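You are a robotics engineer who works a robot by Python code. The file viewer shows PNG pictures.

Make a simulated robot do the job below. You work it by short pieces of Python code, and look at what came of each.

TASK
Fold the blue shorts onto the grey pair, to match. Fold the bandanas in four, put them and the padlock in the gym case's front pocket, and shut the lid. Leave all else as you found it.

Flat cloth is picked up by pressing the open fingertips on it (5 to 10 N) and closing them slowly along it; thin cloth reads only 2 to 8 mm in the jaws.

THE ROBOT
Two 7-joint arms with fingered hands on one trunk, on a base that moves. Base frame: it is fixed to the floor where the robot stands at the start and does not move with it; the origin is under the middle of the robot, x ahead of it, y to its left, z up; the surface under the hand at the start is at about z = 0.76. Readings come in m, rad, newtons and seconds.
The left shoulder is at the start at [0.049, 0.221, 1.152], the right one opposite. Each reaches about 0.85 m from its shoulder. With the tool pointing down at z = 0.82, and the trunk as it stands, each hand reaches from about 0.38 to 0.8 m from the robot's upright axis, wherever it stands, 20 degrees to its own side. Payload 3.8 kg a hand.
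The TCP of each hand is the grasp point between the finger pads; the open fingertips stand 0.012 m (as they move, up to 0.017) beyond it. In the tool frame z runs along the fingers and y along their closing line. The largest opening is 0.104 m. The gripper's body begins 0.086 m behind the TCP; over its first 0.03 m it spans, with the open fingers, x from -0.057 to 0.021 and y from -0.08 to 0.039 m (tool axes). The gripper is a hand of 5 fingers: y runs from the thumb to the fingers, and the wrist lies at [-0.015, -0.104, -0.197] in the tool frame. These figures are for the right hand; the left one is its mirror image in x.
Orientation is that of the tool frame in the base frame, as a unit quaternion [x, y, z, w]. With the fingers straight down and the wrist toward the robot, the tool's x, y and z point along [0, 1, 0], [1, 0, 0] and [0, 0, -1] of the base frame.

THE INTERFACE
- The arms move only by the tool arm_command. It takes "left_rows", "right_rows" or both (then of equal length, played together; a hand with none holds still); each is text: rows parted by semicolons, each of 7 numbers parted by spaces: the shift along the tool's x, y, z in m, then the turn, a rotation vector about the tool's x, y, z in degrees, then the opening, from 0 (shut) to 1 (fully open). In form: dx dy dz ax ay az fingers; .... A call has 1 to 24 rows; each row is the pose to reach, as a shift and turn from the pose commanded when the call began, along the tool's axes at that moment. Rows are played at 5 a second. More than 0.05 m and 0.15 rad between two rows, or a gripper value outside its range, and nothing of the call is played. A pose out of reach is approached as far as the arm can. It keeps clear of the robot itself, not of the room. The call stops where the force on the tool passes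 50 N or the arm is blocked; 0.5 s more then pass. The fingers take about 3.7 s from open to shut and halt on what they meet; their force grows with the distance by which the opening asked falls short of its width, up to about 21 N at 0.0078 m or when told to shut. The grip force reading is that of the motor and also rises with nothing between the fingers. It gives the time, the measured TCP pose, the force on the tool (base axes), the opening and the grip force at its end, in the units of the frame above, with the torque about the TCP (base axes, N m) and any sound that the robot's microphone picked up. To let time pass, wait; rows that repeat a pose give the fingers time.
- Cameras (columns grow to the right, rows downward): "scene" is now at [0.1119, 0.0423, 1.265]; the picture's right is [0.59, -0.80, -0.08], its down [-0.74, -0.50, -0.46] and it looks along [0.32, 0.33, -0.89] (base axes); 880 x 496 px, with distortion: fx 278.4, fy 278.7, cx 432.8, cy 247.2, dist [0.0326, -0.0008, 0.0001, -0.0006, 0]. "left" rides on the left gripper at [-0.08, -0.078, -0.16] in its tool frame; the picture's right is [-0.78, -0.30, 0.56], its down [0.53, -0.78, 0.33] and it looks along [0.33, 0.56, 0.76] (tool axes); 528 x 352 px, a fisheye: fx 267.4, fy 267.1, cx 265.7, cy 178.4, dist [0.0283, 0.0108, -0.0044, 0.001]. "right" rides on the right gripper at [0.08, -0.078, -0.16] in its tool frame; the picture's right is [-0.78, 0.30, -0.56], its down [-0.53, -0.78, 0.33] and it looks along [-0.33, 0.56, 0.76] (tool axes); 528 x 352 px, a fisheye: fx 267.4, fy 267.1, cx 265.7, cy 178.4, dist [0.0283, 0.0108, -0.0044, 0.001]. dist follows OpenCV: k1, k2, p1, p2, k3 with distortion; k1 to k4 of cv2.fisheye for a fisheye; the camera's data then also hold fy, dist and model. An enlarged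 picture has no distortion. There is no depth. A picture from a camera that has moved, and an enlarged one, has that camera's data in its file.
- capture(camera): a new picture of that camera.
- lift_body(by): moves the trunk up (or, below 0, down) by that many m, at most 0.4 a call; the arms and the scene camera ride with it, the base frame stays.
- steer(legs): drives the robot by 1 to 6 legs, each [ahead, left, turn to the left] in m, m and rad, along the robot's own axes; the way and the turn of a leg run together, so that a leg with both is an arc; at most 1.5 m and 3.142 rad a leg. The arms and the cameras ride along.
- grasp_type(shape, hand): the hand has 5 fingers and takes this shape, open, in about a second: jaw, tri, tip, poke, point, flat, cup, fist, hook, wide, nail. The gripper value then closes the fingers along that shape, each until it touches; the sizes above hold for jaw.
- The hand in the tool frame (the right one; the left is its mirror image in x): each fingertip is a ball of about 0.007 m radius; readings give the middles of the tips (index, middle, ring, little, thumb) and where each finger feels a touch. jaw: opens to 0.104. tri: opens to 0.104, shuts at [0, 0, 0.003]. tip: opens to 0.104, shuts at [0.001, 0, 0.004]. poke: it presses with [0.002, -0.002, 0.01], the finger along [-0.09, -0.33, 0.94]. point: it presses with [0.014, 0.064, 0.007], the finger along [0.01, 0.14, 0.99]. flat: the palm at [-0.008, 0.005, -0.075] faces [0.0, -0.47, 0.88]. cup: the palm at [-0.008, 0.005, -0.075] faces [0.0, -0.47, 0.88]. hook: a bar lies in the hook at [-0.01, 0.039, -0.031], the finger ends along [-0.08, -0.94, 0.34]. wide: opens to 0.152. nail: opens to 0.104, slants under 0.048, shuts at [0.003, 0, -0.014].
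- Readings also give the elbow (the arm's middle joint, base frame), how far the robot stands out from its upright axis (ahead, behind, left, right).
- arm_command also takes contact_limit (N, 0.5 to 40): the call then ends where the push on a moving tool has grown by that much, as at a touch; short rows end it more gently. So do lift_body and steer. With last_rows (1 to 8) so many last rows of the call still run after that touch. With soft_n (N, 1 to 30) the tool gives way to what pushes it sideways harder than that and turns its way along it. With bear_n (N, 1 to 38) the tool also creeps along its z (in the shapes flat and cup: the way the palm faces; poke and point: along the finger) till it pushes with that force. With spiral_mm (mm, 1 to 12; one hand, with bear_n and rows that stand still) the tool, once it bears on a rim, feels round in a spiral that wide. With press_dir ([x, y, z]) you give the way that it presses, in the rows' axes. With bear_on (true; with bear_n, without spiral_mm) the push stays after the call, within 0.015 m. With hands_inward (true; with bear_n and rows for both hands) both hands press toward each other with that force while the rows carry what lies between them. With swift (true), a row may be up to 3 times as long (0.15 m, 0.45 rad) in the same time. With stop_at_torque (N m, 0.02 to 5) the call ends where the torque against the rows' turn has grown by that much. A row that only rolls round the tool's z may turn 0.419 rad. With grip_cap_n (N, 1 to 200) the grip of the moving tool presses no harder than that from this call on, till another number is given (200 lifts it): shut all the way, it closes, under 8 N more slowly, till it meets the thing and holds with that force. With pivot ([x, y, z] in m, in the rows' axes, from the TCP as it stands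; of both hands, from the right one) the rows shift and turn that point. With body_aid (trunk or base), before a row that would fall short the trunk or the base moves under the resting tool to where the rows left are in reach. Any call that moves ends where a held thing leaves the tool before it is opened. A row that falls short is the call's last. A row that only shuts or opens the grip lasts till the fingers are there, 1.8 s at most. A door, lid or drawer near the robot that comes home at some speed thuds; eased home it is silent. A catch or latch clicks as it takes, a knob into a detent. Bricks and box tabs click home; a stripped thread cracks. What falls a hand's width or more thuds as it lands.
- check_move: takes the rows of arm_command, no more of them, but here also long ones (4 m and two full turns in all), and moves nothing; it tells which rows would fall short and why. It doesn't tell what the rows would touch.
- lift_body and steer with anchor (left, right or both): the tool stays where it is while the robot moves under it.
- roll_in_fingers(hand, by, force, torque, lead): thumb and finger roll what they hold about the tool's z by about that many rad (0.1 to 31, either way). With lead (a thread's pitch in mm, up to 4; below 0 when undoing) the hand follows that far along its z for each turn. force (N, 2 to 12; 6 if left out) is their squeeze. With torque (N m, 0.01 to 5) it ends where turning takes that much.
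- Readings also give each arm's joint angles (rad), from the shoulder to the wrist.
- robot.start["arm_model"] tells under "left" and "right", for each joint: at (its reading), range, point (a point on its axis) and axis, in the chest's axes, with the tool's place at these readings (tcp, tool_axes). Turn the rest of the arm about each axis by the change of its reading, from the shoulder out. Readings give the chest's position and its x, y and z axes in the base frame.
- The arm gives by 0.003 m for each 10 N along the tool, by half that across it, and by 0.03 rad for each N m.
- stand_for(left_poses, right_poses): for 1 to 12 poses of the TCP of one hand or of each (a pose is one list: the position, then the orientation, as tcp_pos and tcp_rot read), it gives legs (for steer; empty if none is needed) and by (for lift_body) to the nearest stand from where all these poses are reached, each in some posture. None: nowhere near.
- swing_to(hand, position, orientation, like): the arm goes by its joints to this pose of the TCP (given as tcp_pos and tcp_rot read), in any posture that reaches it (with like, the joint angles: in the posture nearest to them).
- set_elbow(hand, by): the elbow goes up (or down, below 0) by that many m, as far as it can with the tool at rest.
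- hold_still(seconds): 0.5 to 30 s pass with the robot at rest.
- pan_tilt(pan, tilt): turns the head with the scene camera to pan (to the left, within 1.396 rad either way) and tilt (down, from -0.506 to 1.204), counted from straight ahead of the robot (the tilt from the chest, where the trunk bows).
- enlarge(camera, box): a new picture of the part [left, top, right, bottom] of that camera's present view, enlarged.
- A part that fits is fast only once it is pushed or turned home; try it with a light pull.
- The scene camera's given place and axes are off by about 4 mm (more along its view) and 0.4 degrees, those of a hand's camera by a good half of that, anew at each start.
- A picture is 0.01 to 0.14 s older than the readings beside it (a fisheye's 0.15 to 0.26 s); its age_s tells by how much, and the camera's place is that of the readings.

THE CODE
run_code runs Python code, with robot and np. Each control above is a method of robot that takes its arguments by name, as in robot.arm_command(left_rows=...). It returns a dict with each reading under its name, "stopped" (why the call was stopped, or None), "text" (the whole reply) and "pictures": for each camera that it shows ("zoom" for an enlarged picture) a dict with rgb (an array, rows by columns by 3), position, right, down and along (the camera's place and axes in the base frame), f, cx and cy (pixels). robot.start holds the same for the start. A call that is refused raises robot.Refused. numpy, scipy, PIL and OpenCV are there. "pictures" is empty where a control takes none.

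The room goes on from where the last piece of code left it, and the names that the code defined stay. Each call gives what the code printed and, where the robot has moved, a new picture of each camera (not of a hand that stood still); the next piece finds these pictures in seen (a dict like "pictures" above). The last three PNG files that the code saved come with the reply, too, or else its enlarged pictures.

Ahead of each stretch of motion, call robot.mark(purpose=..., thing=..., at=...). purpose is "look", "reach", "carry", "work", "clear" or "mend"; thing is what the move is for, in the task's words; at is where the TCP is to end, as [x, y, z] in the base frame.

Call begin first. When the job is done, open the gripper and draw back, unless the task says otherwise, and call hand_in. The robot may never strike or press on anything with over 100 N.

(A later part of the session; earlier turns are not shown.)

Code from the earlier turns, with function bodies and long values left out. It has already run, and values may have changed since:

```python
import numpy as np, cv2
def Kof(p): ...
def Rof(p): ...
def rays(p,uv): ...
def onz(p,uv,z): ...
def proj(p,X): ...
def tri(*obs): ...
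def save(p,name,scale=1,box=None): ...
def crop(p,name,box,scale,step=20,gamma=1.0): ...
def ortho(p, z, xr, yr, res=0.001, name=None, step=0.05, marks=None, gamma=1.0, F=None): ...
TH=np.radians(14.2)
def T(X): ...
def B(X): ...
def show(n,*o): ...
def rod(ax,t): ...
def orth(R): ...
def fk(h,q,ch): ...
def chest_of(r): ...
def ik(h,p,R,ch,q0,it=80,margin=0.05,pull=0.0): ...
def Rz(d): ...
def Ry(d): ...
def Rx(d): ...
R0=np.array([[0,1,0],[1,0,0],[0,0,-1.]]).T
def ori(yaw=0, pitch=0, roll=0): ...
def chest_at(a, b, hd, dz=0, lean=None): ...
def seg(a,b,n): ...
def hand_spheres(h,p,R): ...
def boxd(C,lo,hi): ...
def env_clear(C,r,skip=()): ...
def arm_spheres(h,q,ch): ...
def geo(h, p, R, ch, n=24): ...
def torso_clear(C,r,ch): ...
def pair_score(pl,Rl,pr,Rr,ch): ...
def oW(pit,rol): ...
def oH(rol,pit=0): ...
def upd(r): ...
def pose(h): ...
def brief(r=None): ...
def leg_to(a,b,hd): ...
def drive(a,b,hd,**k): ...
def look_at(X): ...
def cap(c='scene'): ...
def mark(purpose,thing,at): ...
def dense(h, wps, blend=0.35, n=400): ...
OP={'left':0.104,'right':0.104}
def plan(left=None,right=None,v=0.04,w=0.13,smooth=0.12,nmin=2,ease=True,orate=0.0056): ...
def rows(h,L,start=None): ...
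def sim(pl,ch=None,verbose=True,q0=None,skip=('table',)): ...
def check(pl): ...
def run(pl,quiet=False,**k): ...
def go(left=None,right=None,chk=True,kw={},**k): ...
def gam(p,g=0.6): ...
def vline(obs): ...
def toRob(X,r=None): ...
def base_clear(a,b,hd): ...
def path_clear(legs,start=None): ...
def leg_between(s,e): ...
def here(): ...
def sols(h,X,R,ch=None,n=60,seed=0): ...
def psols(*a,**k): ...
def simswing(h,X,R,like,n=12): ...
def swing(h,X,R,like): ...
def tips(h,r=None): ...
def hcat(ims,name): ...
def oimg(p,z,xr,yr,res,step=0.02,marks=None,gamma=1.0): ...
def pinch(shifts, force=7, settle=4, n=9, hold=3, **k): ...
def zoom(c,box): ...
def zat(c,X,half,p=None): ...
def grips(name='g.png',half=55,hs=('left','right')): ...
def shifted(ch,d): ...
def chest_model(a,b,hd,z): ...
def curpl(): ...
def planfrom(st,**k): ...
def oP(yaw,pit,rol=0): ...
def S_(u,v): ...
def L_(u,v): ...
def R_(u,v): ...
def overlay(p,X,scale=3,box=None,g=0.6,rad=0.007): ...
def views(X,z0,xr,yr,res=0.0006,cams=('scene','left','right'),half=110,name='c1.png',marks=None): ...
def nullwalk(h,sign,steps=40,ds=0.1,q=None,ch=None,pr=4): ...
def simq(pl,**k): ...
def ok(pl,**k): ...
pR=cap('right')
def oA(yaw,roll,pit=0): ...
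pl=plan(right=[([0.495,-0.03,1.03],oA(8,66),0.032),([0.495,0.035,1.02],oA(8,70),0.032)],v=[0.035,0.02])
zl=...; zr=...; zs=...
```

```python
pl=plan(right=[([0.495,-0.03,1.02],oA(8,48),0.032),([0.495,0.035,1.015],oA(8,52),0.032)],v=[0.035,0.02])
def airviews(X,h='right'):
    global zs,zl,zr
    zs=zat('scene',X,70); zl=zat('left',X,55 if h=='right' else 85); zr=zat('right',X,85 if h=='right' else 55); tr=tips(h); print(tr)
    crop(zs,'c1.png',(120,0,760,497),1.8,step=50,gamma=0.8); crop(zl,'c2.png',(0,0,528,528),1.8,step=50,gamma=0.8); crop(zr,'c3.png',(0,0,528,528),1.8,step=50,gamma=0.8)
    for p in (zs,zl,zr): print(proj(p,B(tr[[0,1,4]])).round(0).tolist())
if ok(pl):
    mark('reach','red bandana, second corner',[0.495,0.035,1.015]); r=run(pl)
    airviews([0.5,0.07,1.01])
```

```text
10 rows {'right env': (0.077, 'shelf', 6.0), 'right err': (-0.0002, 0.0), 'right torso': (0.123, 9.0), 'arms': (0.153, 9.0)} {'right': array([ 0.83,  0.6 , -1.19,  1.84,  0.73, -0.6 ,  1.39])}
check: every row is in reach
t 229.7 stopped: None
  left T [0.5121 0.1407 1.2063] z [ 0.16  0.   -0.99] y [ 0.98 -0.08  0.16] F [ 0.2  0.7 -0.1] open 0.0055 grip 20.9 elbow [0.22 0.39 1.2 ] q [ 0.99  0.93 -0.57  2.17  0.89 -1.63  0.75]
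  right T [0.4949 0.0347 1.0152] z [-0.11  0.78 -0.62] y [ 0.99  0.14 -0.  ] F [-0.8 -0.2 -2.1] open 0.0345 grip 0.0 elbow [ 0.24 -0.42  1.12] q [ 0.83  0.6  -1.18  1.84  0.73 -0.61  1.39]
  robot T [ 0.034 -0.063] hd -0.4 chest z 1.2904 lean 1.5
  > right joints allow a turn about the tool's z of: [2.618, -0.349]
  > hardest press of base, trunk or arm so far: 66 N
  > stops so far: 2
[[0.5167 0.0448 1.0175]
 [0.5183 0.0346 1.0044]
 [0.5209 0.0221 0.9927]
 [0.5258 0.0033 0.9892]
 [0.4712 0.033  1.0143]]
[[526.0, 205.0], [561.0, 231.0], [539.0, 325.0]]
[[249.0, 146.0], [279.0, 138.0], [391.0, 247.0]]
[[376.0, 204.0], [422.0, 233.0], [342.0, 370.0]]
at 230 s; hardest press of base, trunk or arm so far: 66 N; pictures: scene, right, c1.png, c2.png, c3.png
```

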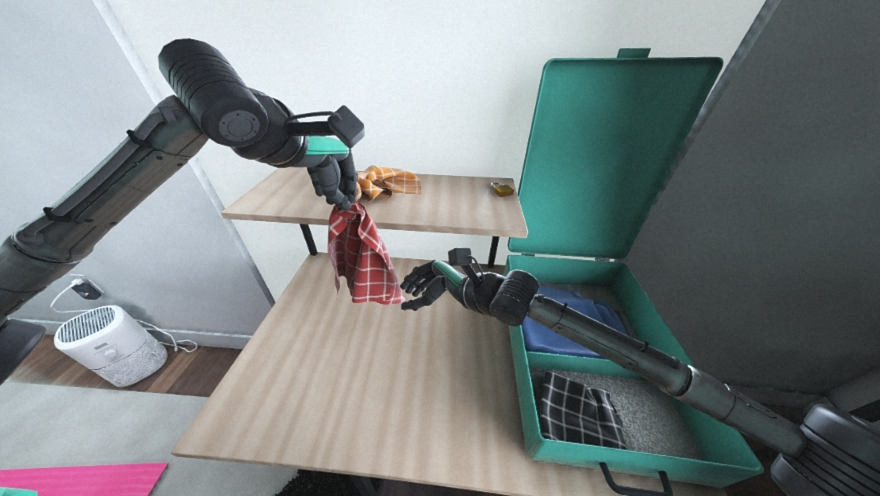

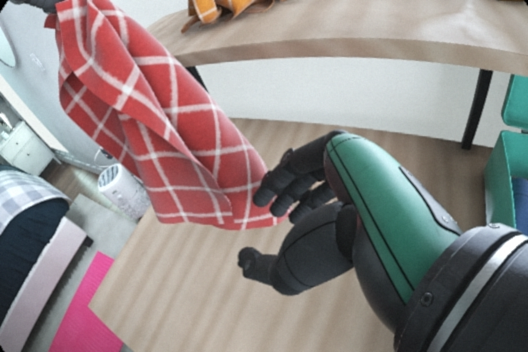

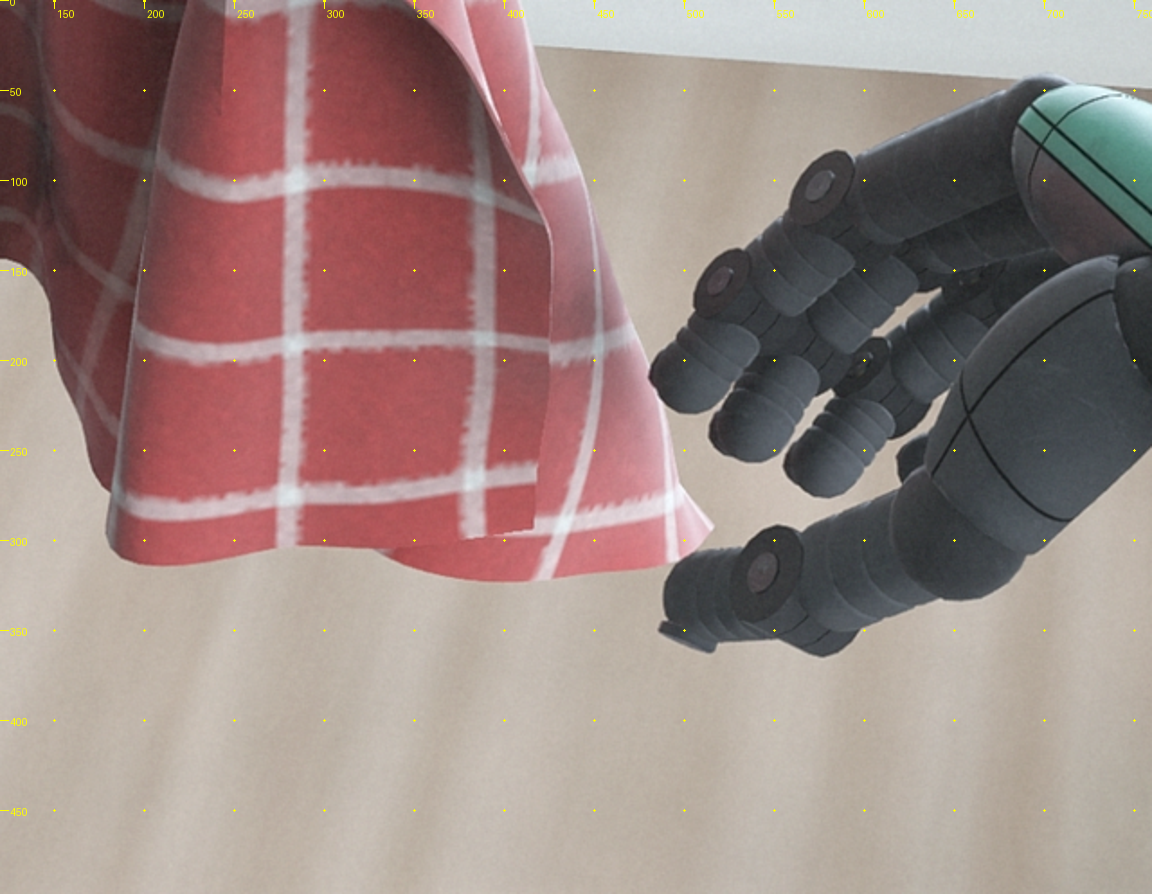

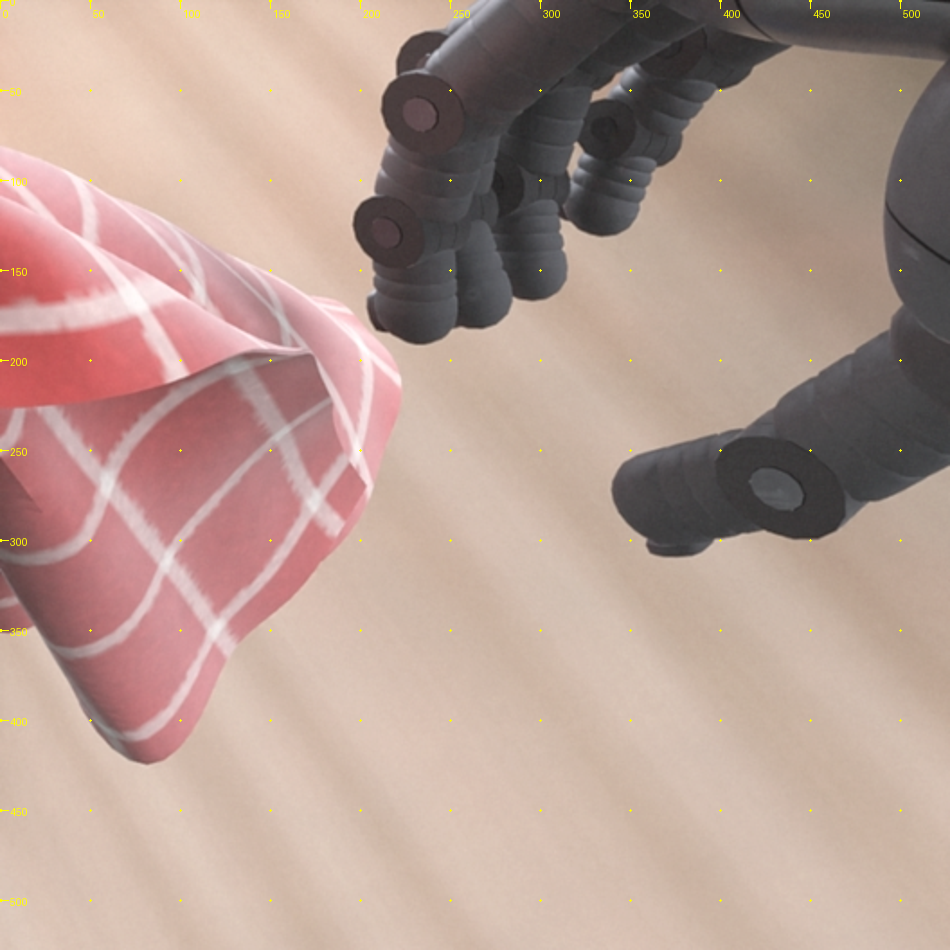

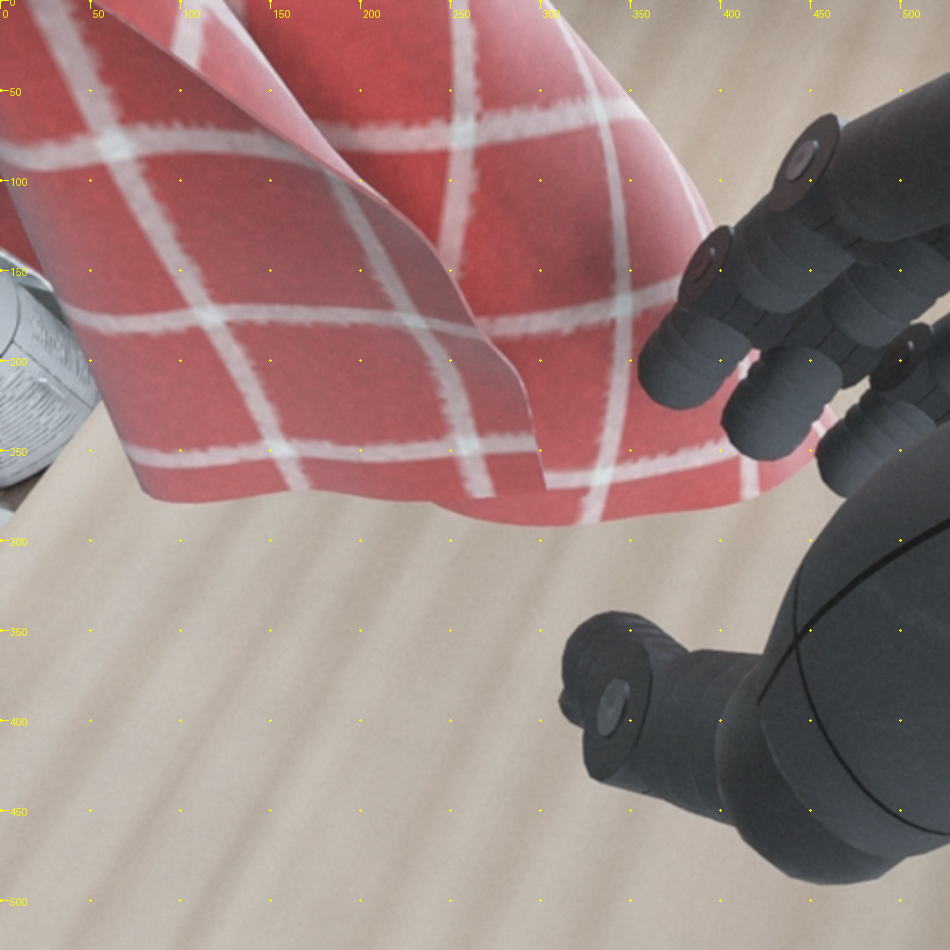

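```python
def t3(n,*uv):
    o=[(p,u) for p,u in zip((zs,zl,zr),uv) if u is not None]; X,e=tri(*o); print(n,T(X).round(4),e); return T(X)
fi=t3('index',(503,208),(230,168),(378,205)); ft=t3('thumb',(511,330),(364,272),(340,366))
off=((tips('right')[0]-fi)+(tips('right')[4]-ft))/2; print('offset',off)
for n,*uv in [('tip',(417,294),(204,271),(303,271)),('x1',(383,265),(175,278),(259,248)),('xup',(388,190),(155,241),(229,178)),('x2',(280,275),(120,350),(157,249)),('edge up',(425,192),(184,222),(272,186)),('body',(452,191),None,(347,169)),('body2',(438,291),None,(336,264))]:
    print('    ->',(t3(n,*uv)+off).round(4))
```

```text
index [0.5204 0.0527 1.0079] [0.0026, 0.0037, 0.0032]
thumb [0.4734 0.0419 1.0043] [0.0024, 0.0033, 0.0028]
offset [-0.003  -0.0084  0.0098]
tip [0.5032 0.0818 0.9814] [0.0025, 0.0053, 0.0036]
    -> [0.5002 0.0734 0.9912]
x1 [0.5012 0.0911 0.9965] [0.0028, 0.0047, 0.003]
    -> [0.4982 0.0827 1.0062]
xup [0.5051 0.0871 1.0293] [0.002, 0.0042, 0.0026]
    -> [0.5021 0.0787 1.0391]
x2 [0.4877 0.1211 1.0034] [0.0029, 0.005, 0.003]
    -> [0.4847 0.1126 1.0131]
edge up [0.5075 0.0756 1.0261] [0.0025, 0.0049, 0.0033]
    -> [0.5045 0.0671 1.0359]
body [0.5408 0.0761 0.9944] [0.0008, 0.0008]
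    -> [0.5378 0.0677 1.0042]
body2 [0.5175 0.078  0.969 ] [0.0012, 0.0012]
    -> [0.5145 0.0696 0.9788]
at 230 s; hardest press of base, trunk or arm so far: 66 N; pictures: none, as the robot has not moved
```

```python
pl=plan(right=[([0.499,0.065,1.014],oA(8,52),0.032),([0.496,0.091,1.013],oA(10,52),0.03),([0.492,0.093,1.013],oA(12,52),0.0)],v=[0.012,0.01,0.01])
pl['right']+= [pl['right'][-1]]*2
if ok(pl):
    mark('reach','red bandana, second corner',[0.492,0.093,1.013]); r=run(pl)
    print(r['right_fingertips'])
    hcat([gam(zat('right',T(pose('right')[0]),75),0.8),gam(zat('scene',T(pose('right')[0]),60),0.8)],'c2.png')
```

```text
15 rows {'right env': (0.075, 'shelf', 3.0), 'right err': (-0.0002, 4.0), 'right torso': (0.099, 6.0), 'arms': (0.126, 9.0)} {'right': array([ 0.88,  0.43, -1.23,  1.71,  0.75, -0.6 ,  1.34])}
check: every row is in reach
t 233.3 stopped: None
  left T [0.5122 0.1407 1.2061] z [ 0.16  0.   -0.99] y [ 0.98 -0.08  0.16] F [ 0.   0.5 -0.2] open 0.0055 grip 21.4 elbow [0.22 0.39 1.2 ] q [ 0.99  0.93 -0.57  2.17  0.89 -1.62  0.75]
  right T [0.492  0.0931 1.0124] z [-0.17  0.77 -0.62] y [ 0.98  0.21 -0.  ] F [-0.8 -0.1 -2.2] open 0.0 grip 21.0 elbow [ 0.26 -0.38  1.11] q [ 0.87  0.43 -1.22  1.71  0.76 -0.61  1.32]
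  robot T [ 0.034 -0.063] hd -0.4 chest z 1.2904 lean 1.5
  > right joints allow a turn about the tool's z of: [2.618, -0.349]
  > hardest press of base, trunk or arm so far: 66 N
  > stops so far: 2
[[0.008, 0.0028, 0.0036], [-0.0104, 0.0024, 0.0041], [-0.028, -0.001, 0.0015], [-0.0422, 0.0008, -0.0128], [-0.0007, -0.0041, 0.0024]]
at 234 s; hardest press of base, trunk or arm so far: 66 N; pictures: scene, right, c2.png
```

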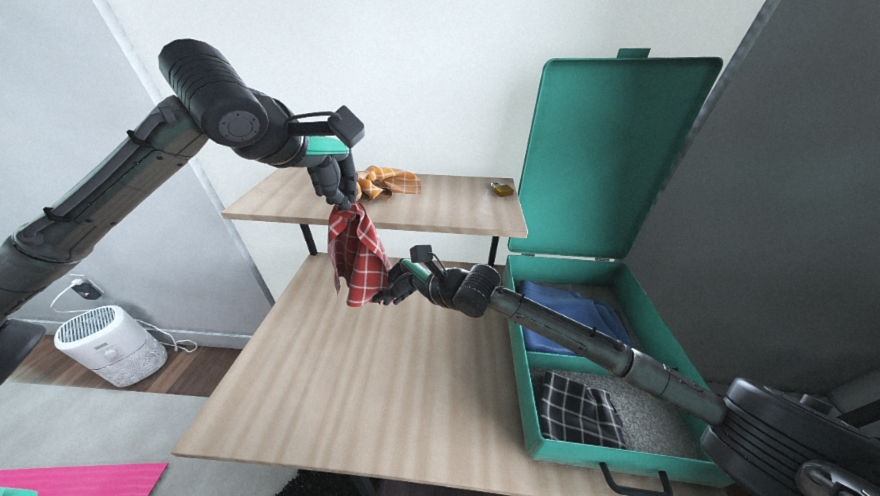

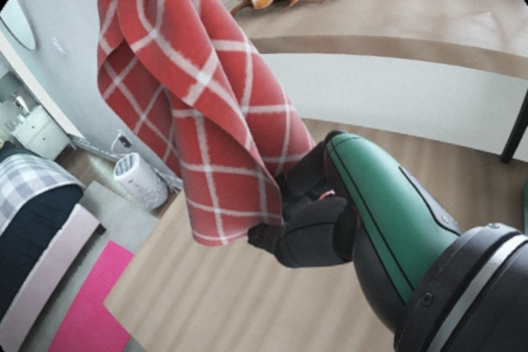

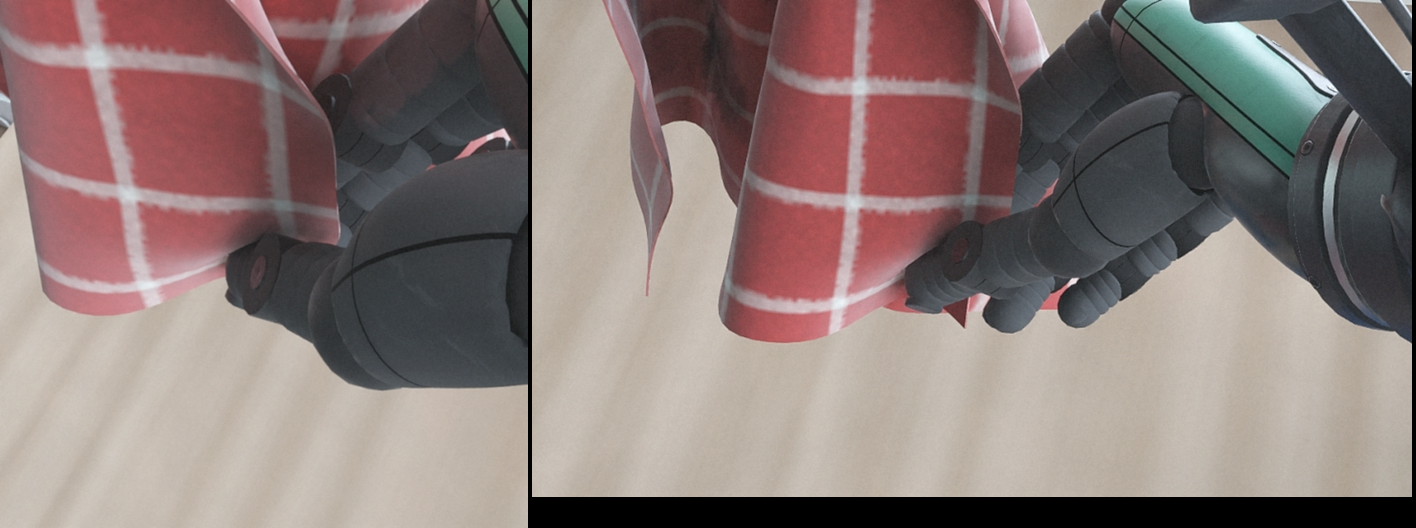

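```python
pl=plan(left=[([0.49,0.15,1.17],oP(-8,5),0),([0.44,0.145,1.11],oP(-10,-5),0)],right=[([0.475,0.0,1.04],oA(12,28),0),([0.44,-0.06,1.11],oP(10,-5),0)],v=0.022,w=0.1)
if ok(pl):
    mark('work','open out the red bandana',[0.44,-0.06,1.11]); r=run(pl)
    r=upd(robot.hold_still(seconds=1.0))
    save(gam(zat('scene',[0.44,0.04,1.02],130),0.8),'c2.png',1.4)
```

```text
12 rows {'left env': (0.137, 'shelf', 6.0), 'left err': (-0.0002, 3.0), 'left torso': (0.169, 0.0), 'right env': (0.077, 'shelf', 0.0), 'right err': (-0.0, 0.0), 'right torso': (0.1, 0.0), 'arms': (0.015, 11.0)} {'left': array([ 0.73,  1.1 , -0.55,  2.3 ,  1.05, -1.54,  0.74]), 'right': array([ 1.35,  0.55, -1.26,  2.1 ,  0.94, -1.65,  1.24])}
check: every row is in reach
t 236.7 stopped: None
  left T [0.4409 0.1448 1.1091] z [-0.08 -0.   -1.  ] y [ 0.98 -0.17 -0.08] F [-0.1  0.3  0.1] open 0.0055 grip 21.1 elbow [0.16 0.42 1.19] q [ 0.72  1.11 -0.54  2.3   1.05 -1.53  0.74]
  right T [ 0.4392 -0.0601  1.1099] z [-0.09  0.   -1.  ] y [ 0.98  0.17 -0.09] F [-0.1  0.1 -0.2] open 0.0 grip 21.4 elbow [ 0.31 -0.41  1.24] q [ 1.36  0.55 -1.27  2.1   0.94 -1.65  1.25]
  robot T [ 0.034 -0.063] hd -0.4 chest z 1.2908 lean 1.5
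  > left joints allow a turn about the tool's z of: [3.665, -2.443]
  > right joints allow a turn about the tool's z of: [2.443, -3.84]
  > hardest press of base, trunk or arm so far: 66 N
  > stops so far: 2
at 238 s; hardest press of base, trunk or arm so far: 66 N; pictures: scene, right, left, c2.png
```

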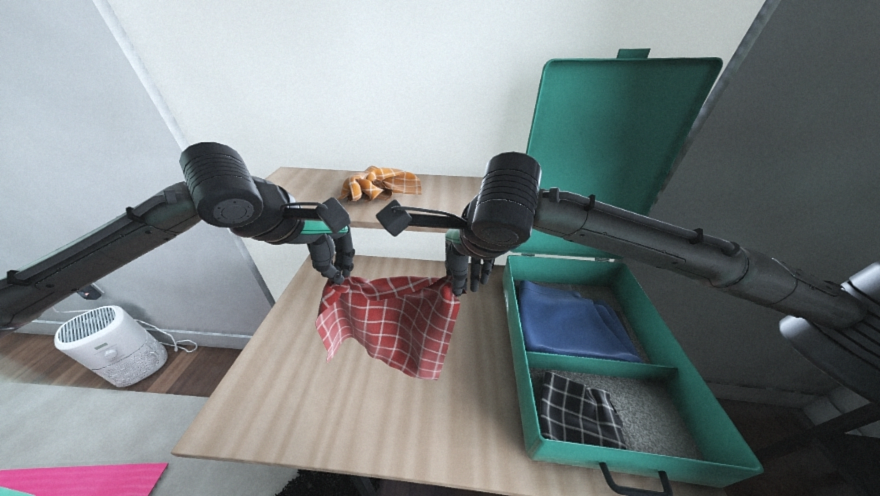

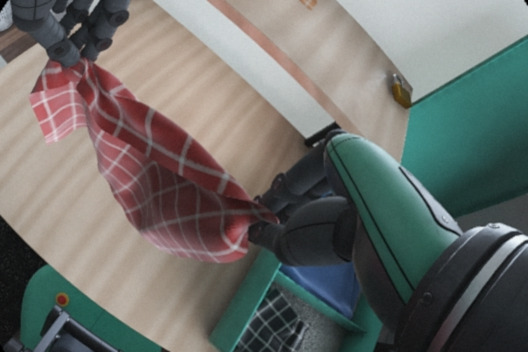

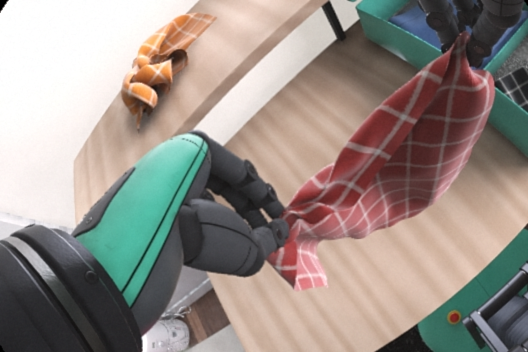

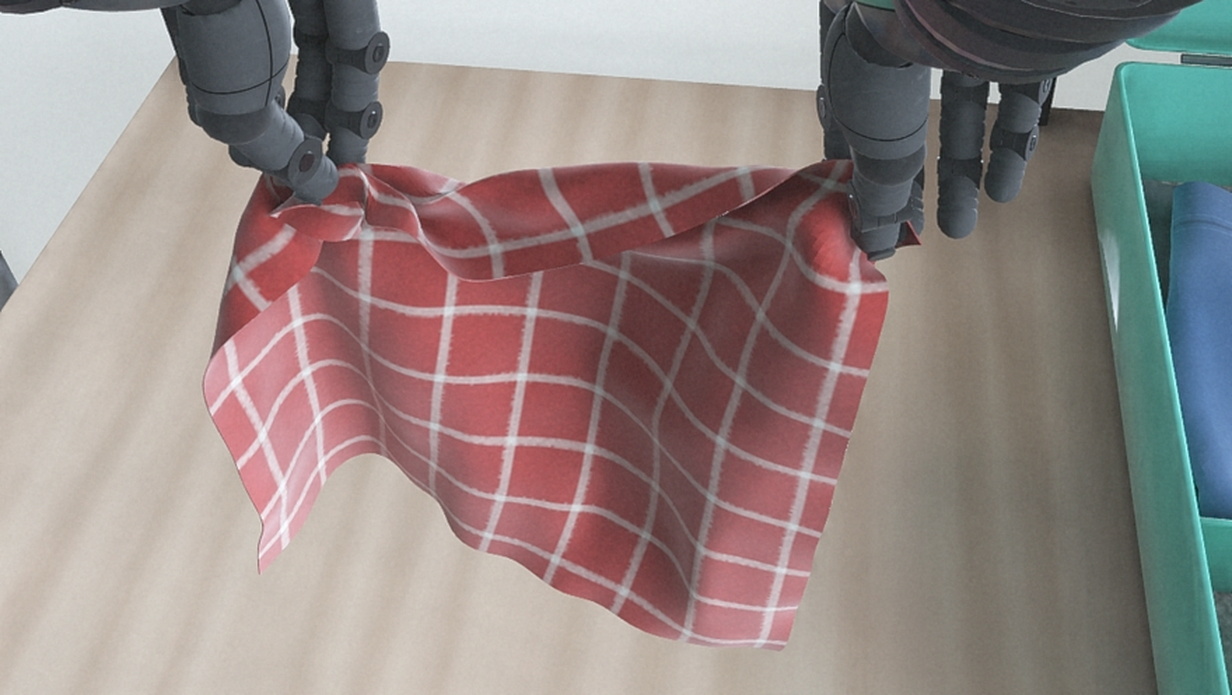

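```python
pl=plan(left=[([0.47,0.13,1.08],oA(-10,-25),0),([0.49,0.075,1.05],oA(-10,-48),0),([0.49,0.078,1.05],oA(-10,-48),0.035),([0.485,0.16,1.03],oA(-10,-50),0.035)],
        right=[([0.48,-0.04,1.17],oP(8,3),0),([0.51,-0.02,1.215],oP(5,10),0),([0.51,-0.02,1.215],oP(5,10),0),([0.51,-0.02,1.215],oP(5,10),0)],v=0.022,w=0.11)
if ok(pl):
    mark('mend','red bandana, free the bunched corner',[0.485,0.16,1.03]); r=run(pl)
    r=upd(robot.hold_still(seconds=2.0))
    zs=zat('scene',[0.51,0.0,1.02],120); zl=zat('left',[0.51,0.0,1.0],130); zr=zat('right',[0.51,0.0,0.98],95)
    crop(zs,'c1.png',(220,0,660,497),2.2,step=50,gamma=0.8); crop(zl,'c2.png',(0,0,528,528),1.8,step=50,gamma=0.8); crop(zr,'c3.png',(0,0,528,528),1.8,step=50,gamma=0.8)
```

```text
20 rows {'left env': (0.078, 'shelf', 9.0), 'left err': (-0.0002, 14.0), 'left torso': (0.175, 9.0), 'right env': (0.141, 'shelf', 2.0), 'right err': (-0.0002, 1.0), 'right torso': (0.105, 8.0), 'arms': (0.016, 0.0)} {'left': array([ 0.1 ,  1.07, -0.19,  1.83,  1.83, -0.84,  0.16]), 'right': array([ 1.56,  0.35, -1.25,  1.88,  0.82, -1.7 ,  1.25])}
check: every row is in reach
t 244.3 stopped: None
  left T [0.4846 0.16   1.0306] z [-0.13 -0.75 -0.65] y [ 0.98 -0.17  0.  ] F [ 0.6  0.6 -0.2] open 0.0357 grip 0.1 elbow [0.09 0.42 1.15] q [ 0.1   1.08 -0.19  1.84  1.84 -0.83  0.16]
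  right T [ 0.5097 -0.0199  1.2156] z [ 0.18  0.01 -0.98] y [0.98 0.08 0.18] F [ 0.3 -0.6  0.3] open 0.0 grip 21.1 elbow [ 0.33 -0.36  1.29] q [ 1.56  0.35 -1.24  1.89  0.81 -1.7   1.26]
  robot T [ 0.034 -0.063] hd -0.4 chest z 1.2906 lean 1.5
  > left joints allow a turn about the tool's z of: [1.92, -3.316]
  > right joints allow a turn about the tool's z of: [2.269, -2.967]
  > hardest press of base, trunk or arm so far: 66 N
  > stops so far: 2
at 246 s; hardest press of base, trunk or arm so far: 66 N; pictures: scene, right, left, c1.png, c2.png, c3.png
```

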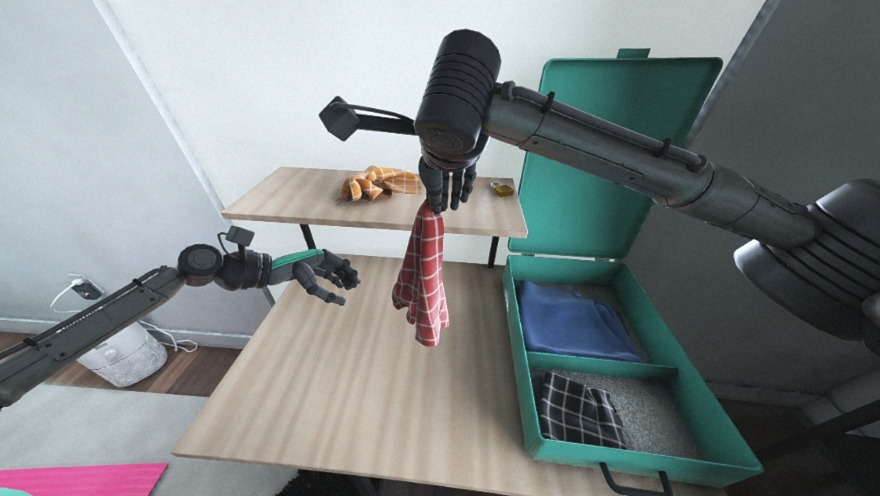

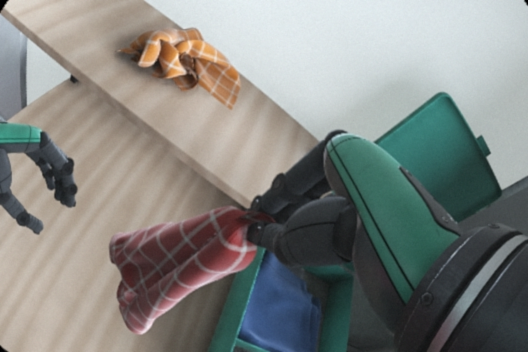

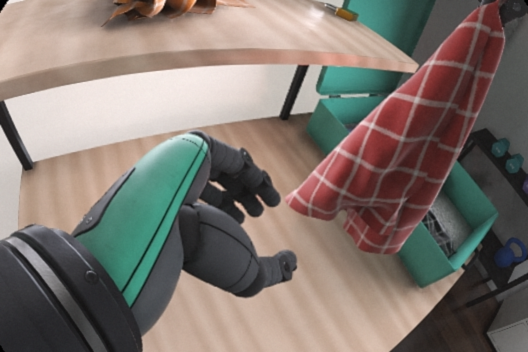

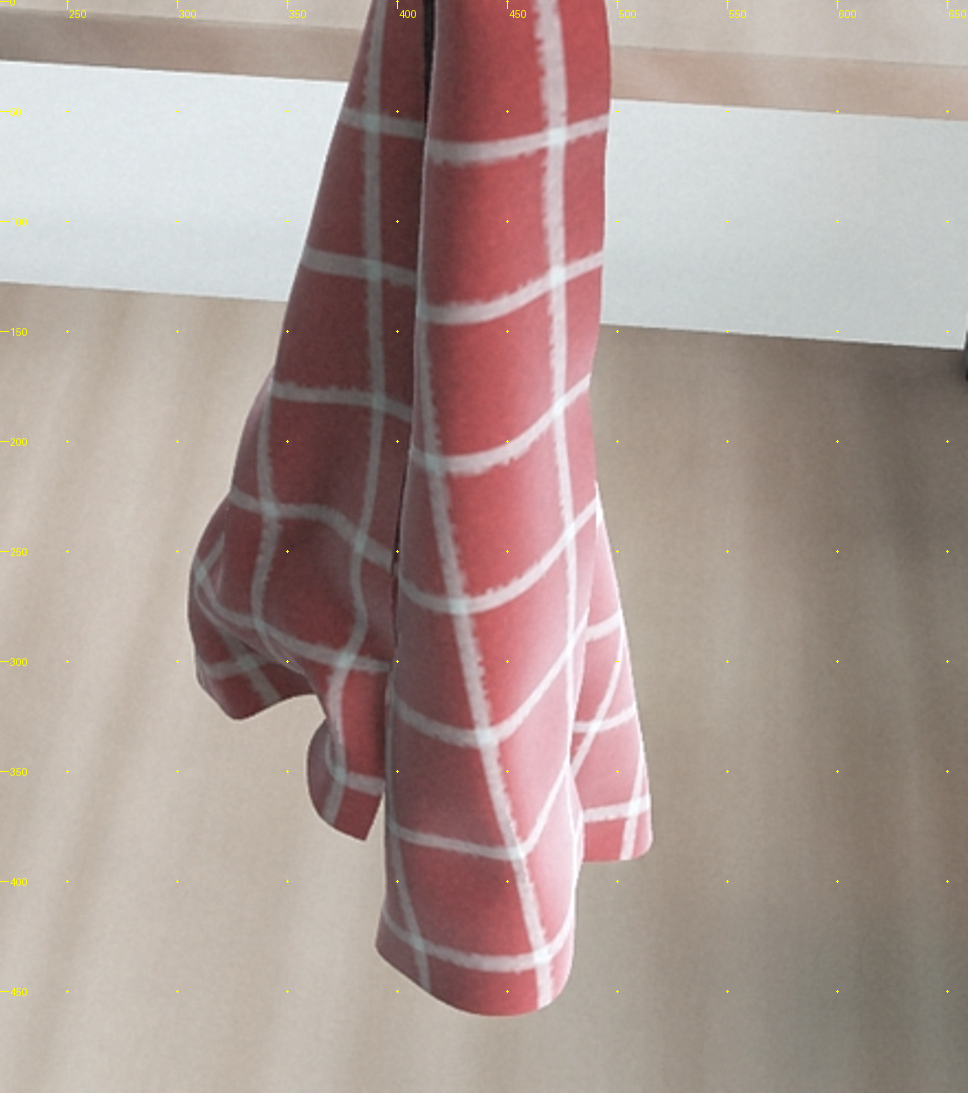

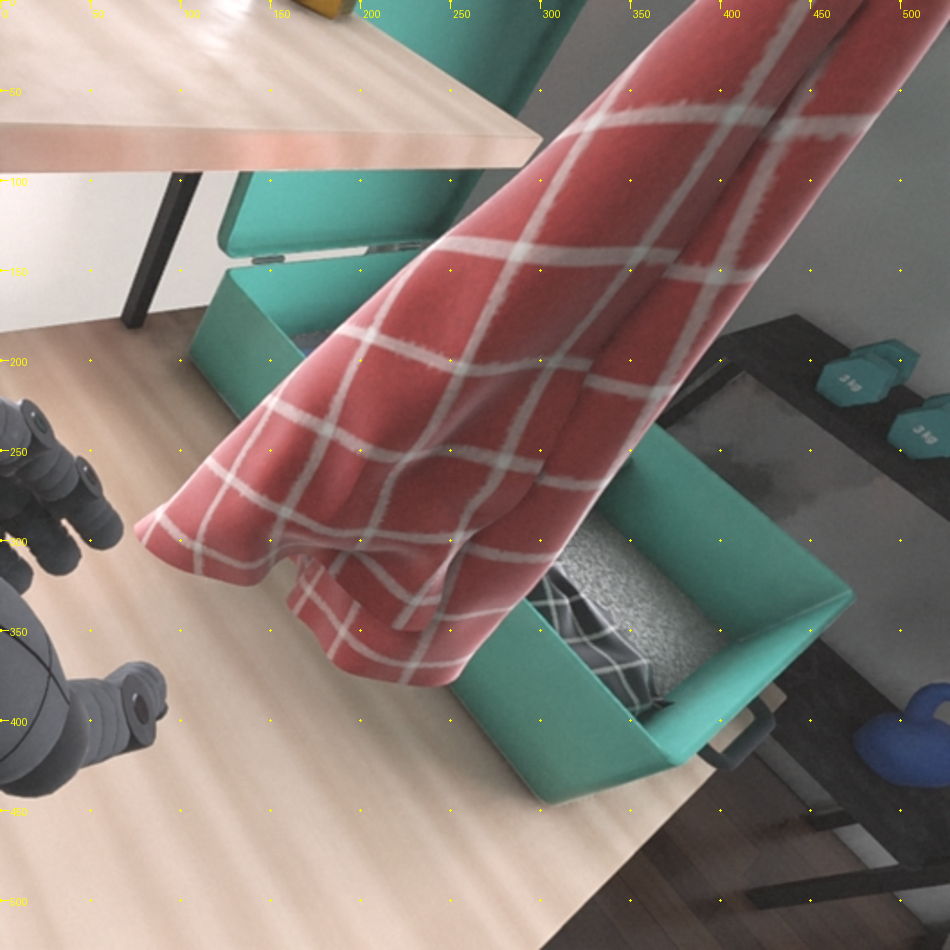

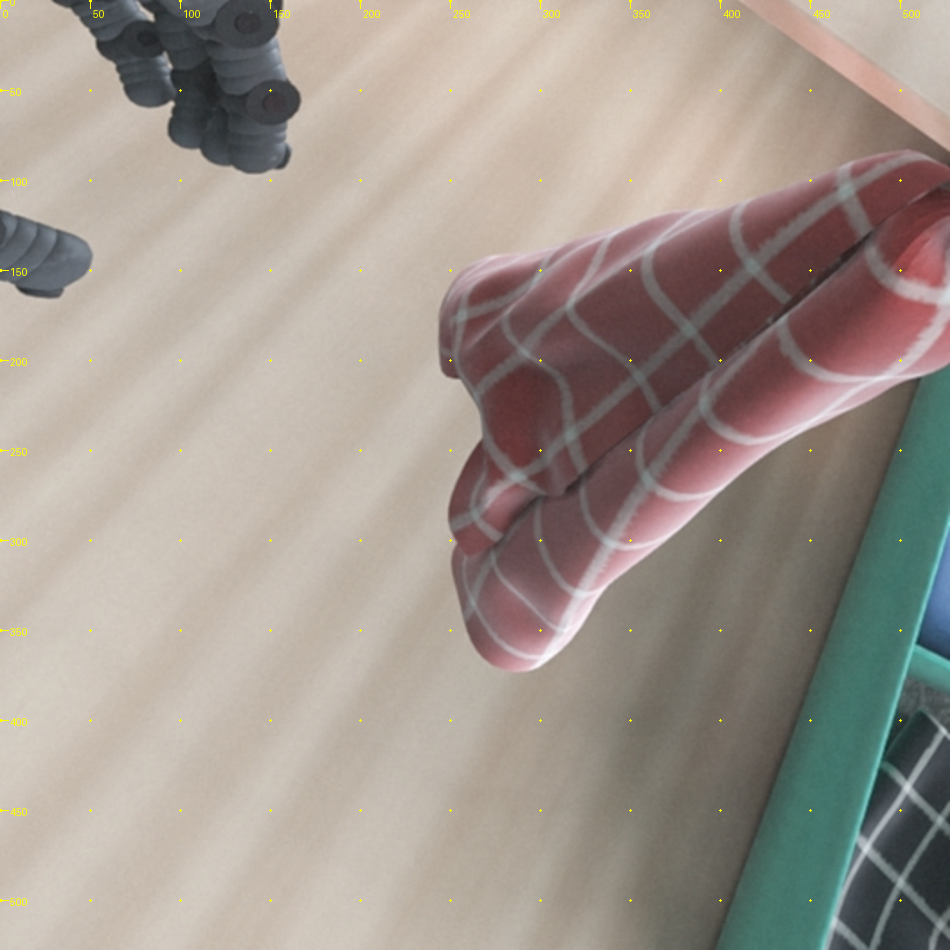

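```python
import inspect
print(T(pose('right')[0]),T(pose('left')[0]),OP)
X=np.array([0.49,0.0,0.98])
zs=zat('scene',X,90); zl=zat('left',X,130); zr=zat('right',X,110)
crop(zs,'c1.png',(120,0,760,497),1.8,step=50,gamma=0.7); crop(zl,'c2.png',(0,0,528,528),1.8,step=50,gamma=0.7); crop(zr,'c3.png',(0,0,528,528),1.8,step=50,gamma=0.7)
for p in (zs,zl,zr): print(p['rgb'].shape, T(p['position']).round(3))
```

```text
[ 0.5098 -0.0199  1.2156] [0.4846 0.1598 1.0305] {'left': 0.035, 'right': 0.0}
(497, 880, 3) [ 0.131 -0.049  1.435]
(528, 528, 3) [0.42  0.242 1.194]
(528, 528, 3) [0.398 0.052 1.359]
at 246 s; hardest press of base, trunk or arm so far: 66 N; pictures: c1.png, c2.png, c3.png
```

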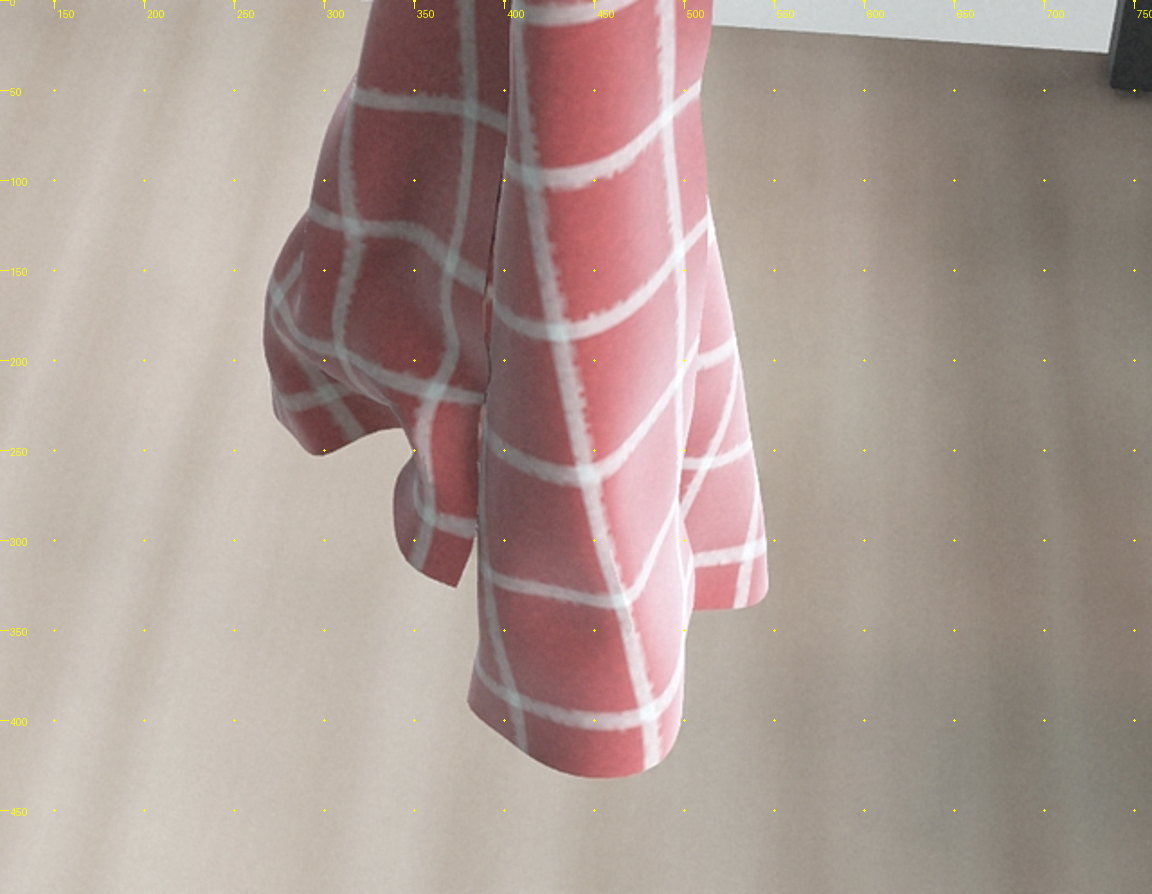

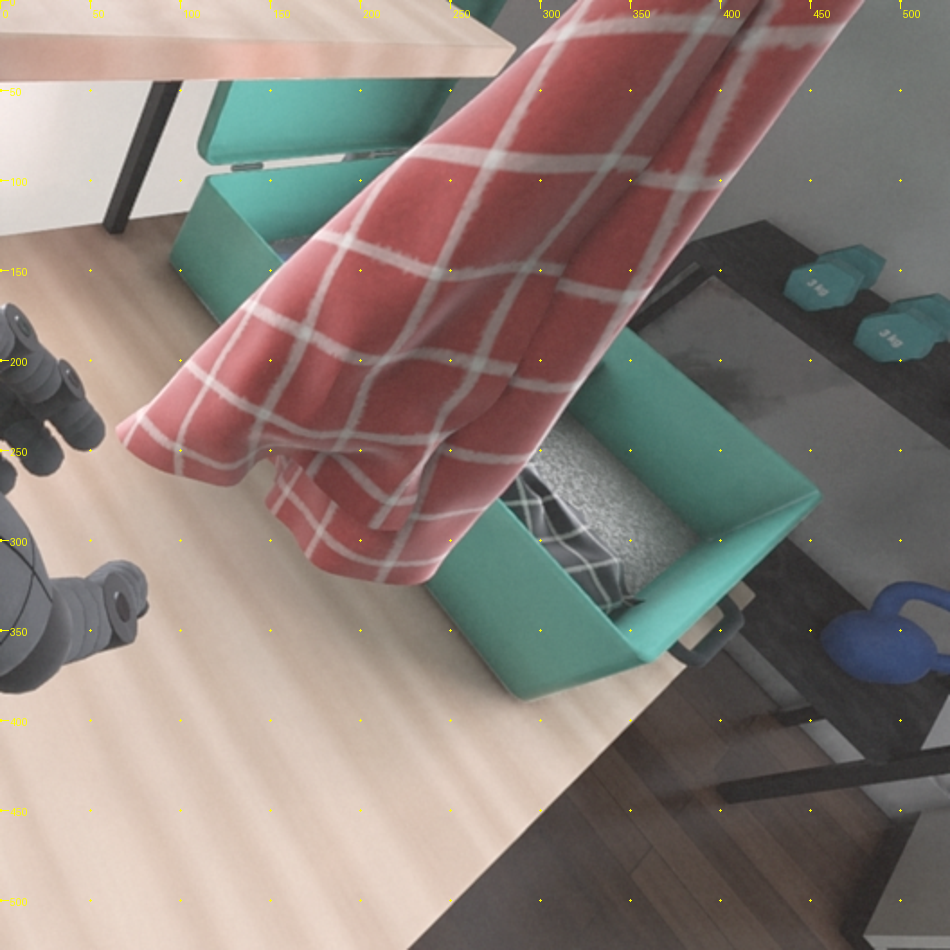

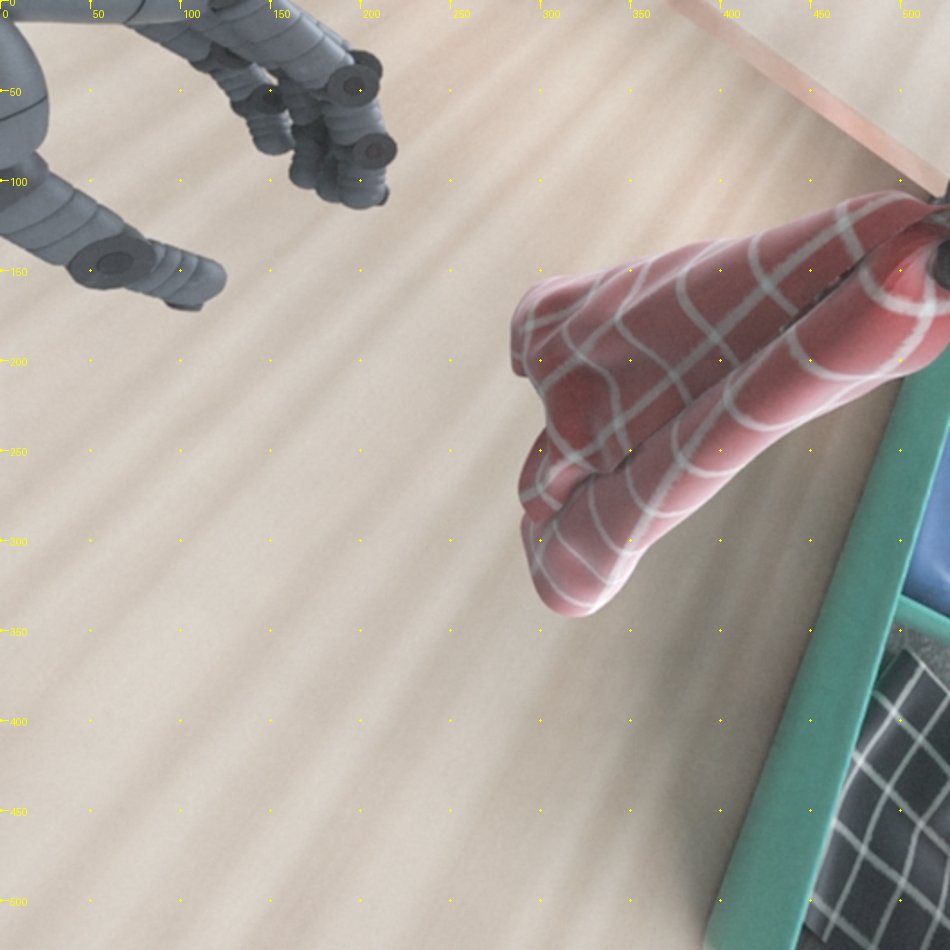

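```python
X=np.array([0.49,0.005,0.94])
zs=zat('scene',X,60); zl=zat('left',X,55); zr=zat('right',X,45)
crop(zs,'c1.png',(120,0,760,497),1.8,step=50,gamma=0.7); crop(zl,'c2.png',(0,0,528,528),1.8,step=50,gamma=0.7); crop(zr,'c3.png',(0,0,528,528),1.8,step=50,gamma=0.7)
```

```text
at 246 s; hardest press of base, trunk or arm so far: 66 N; pictures: c1.png, c2.png, c3.png
```

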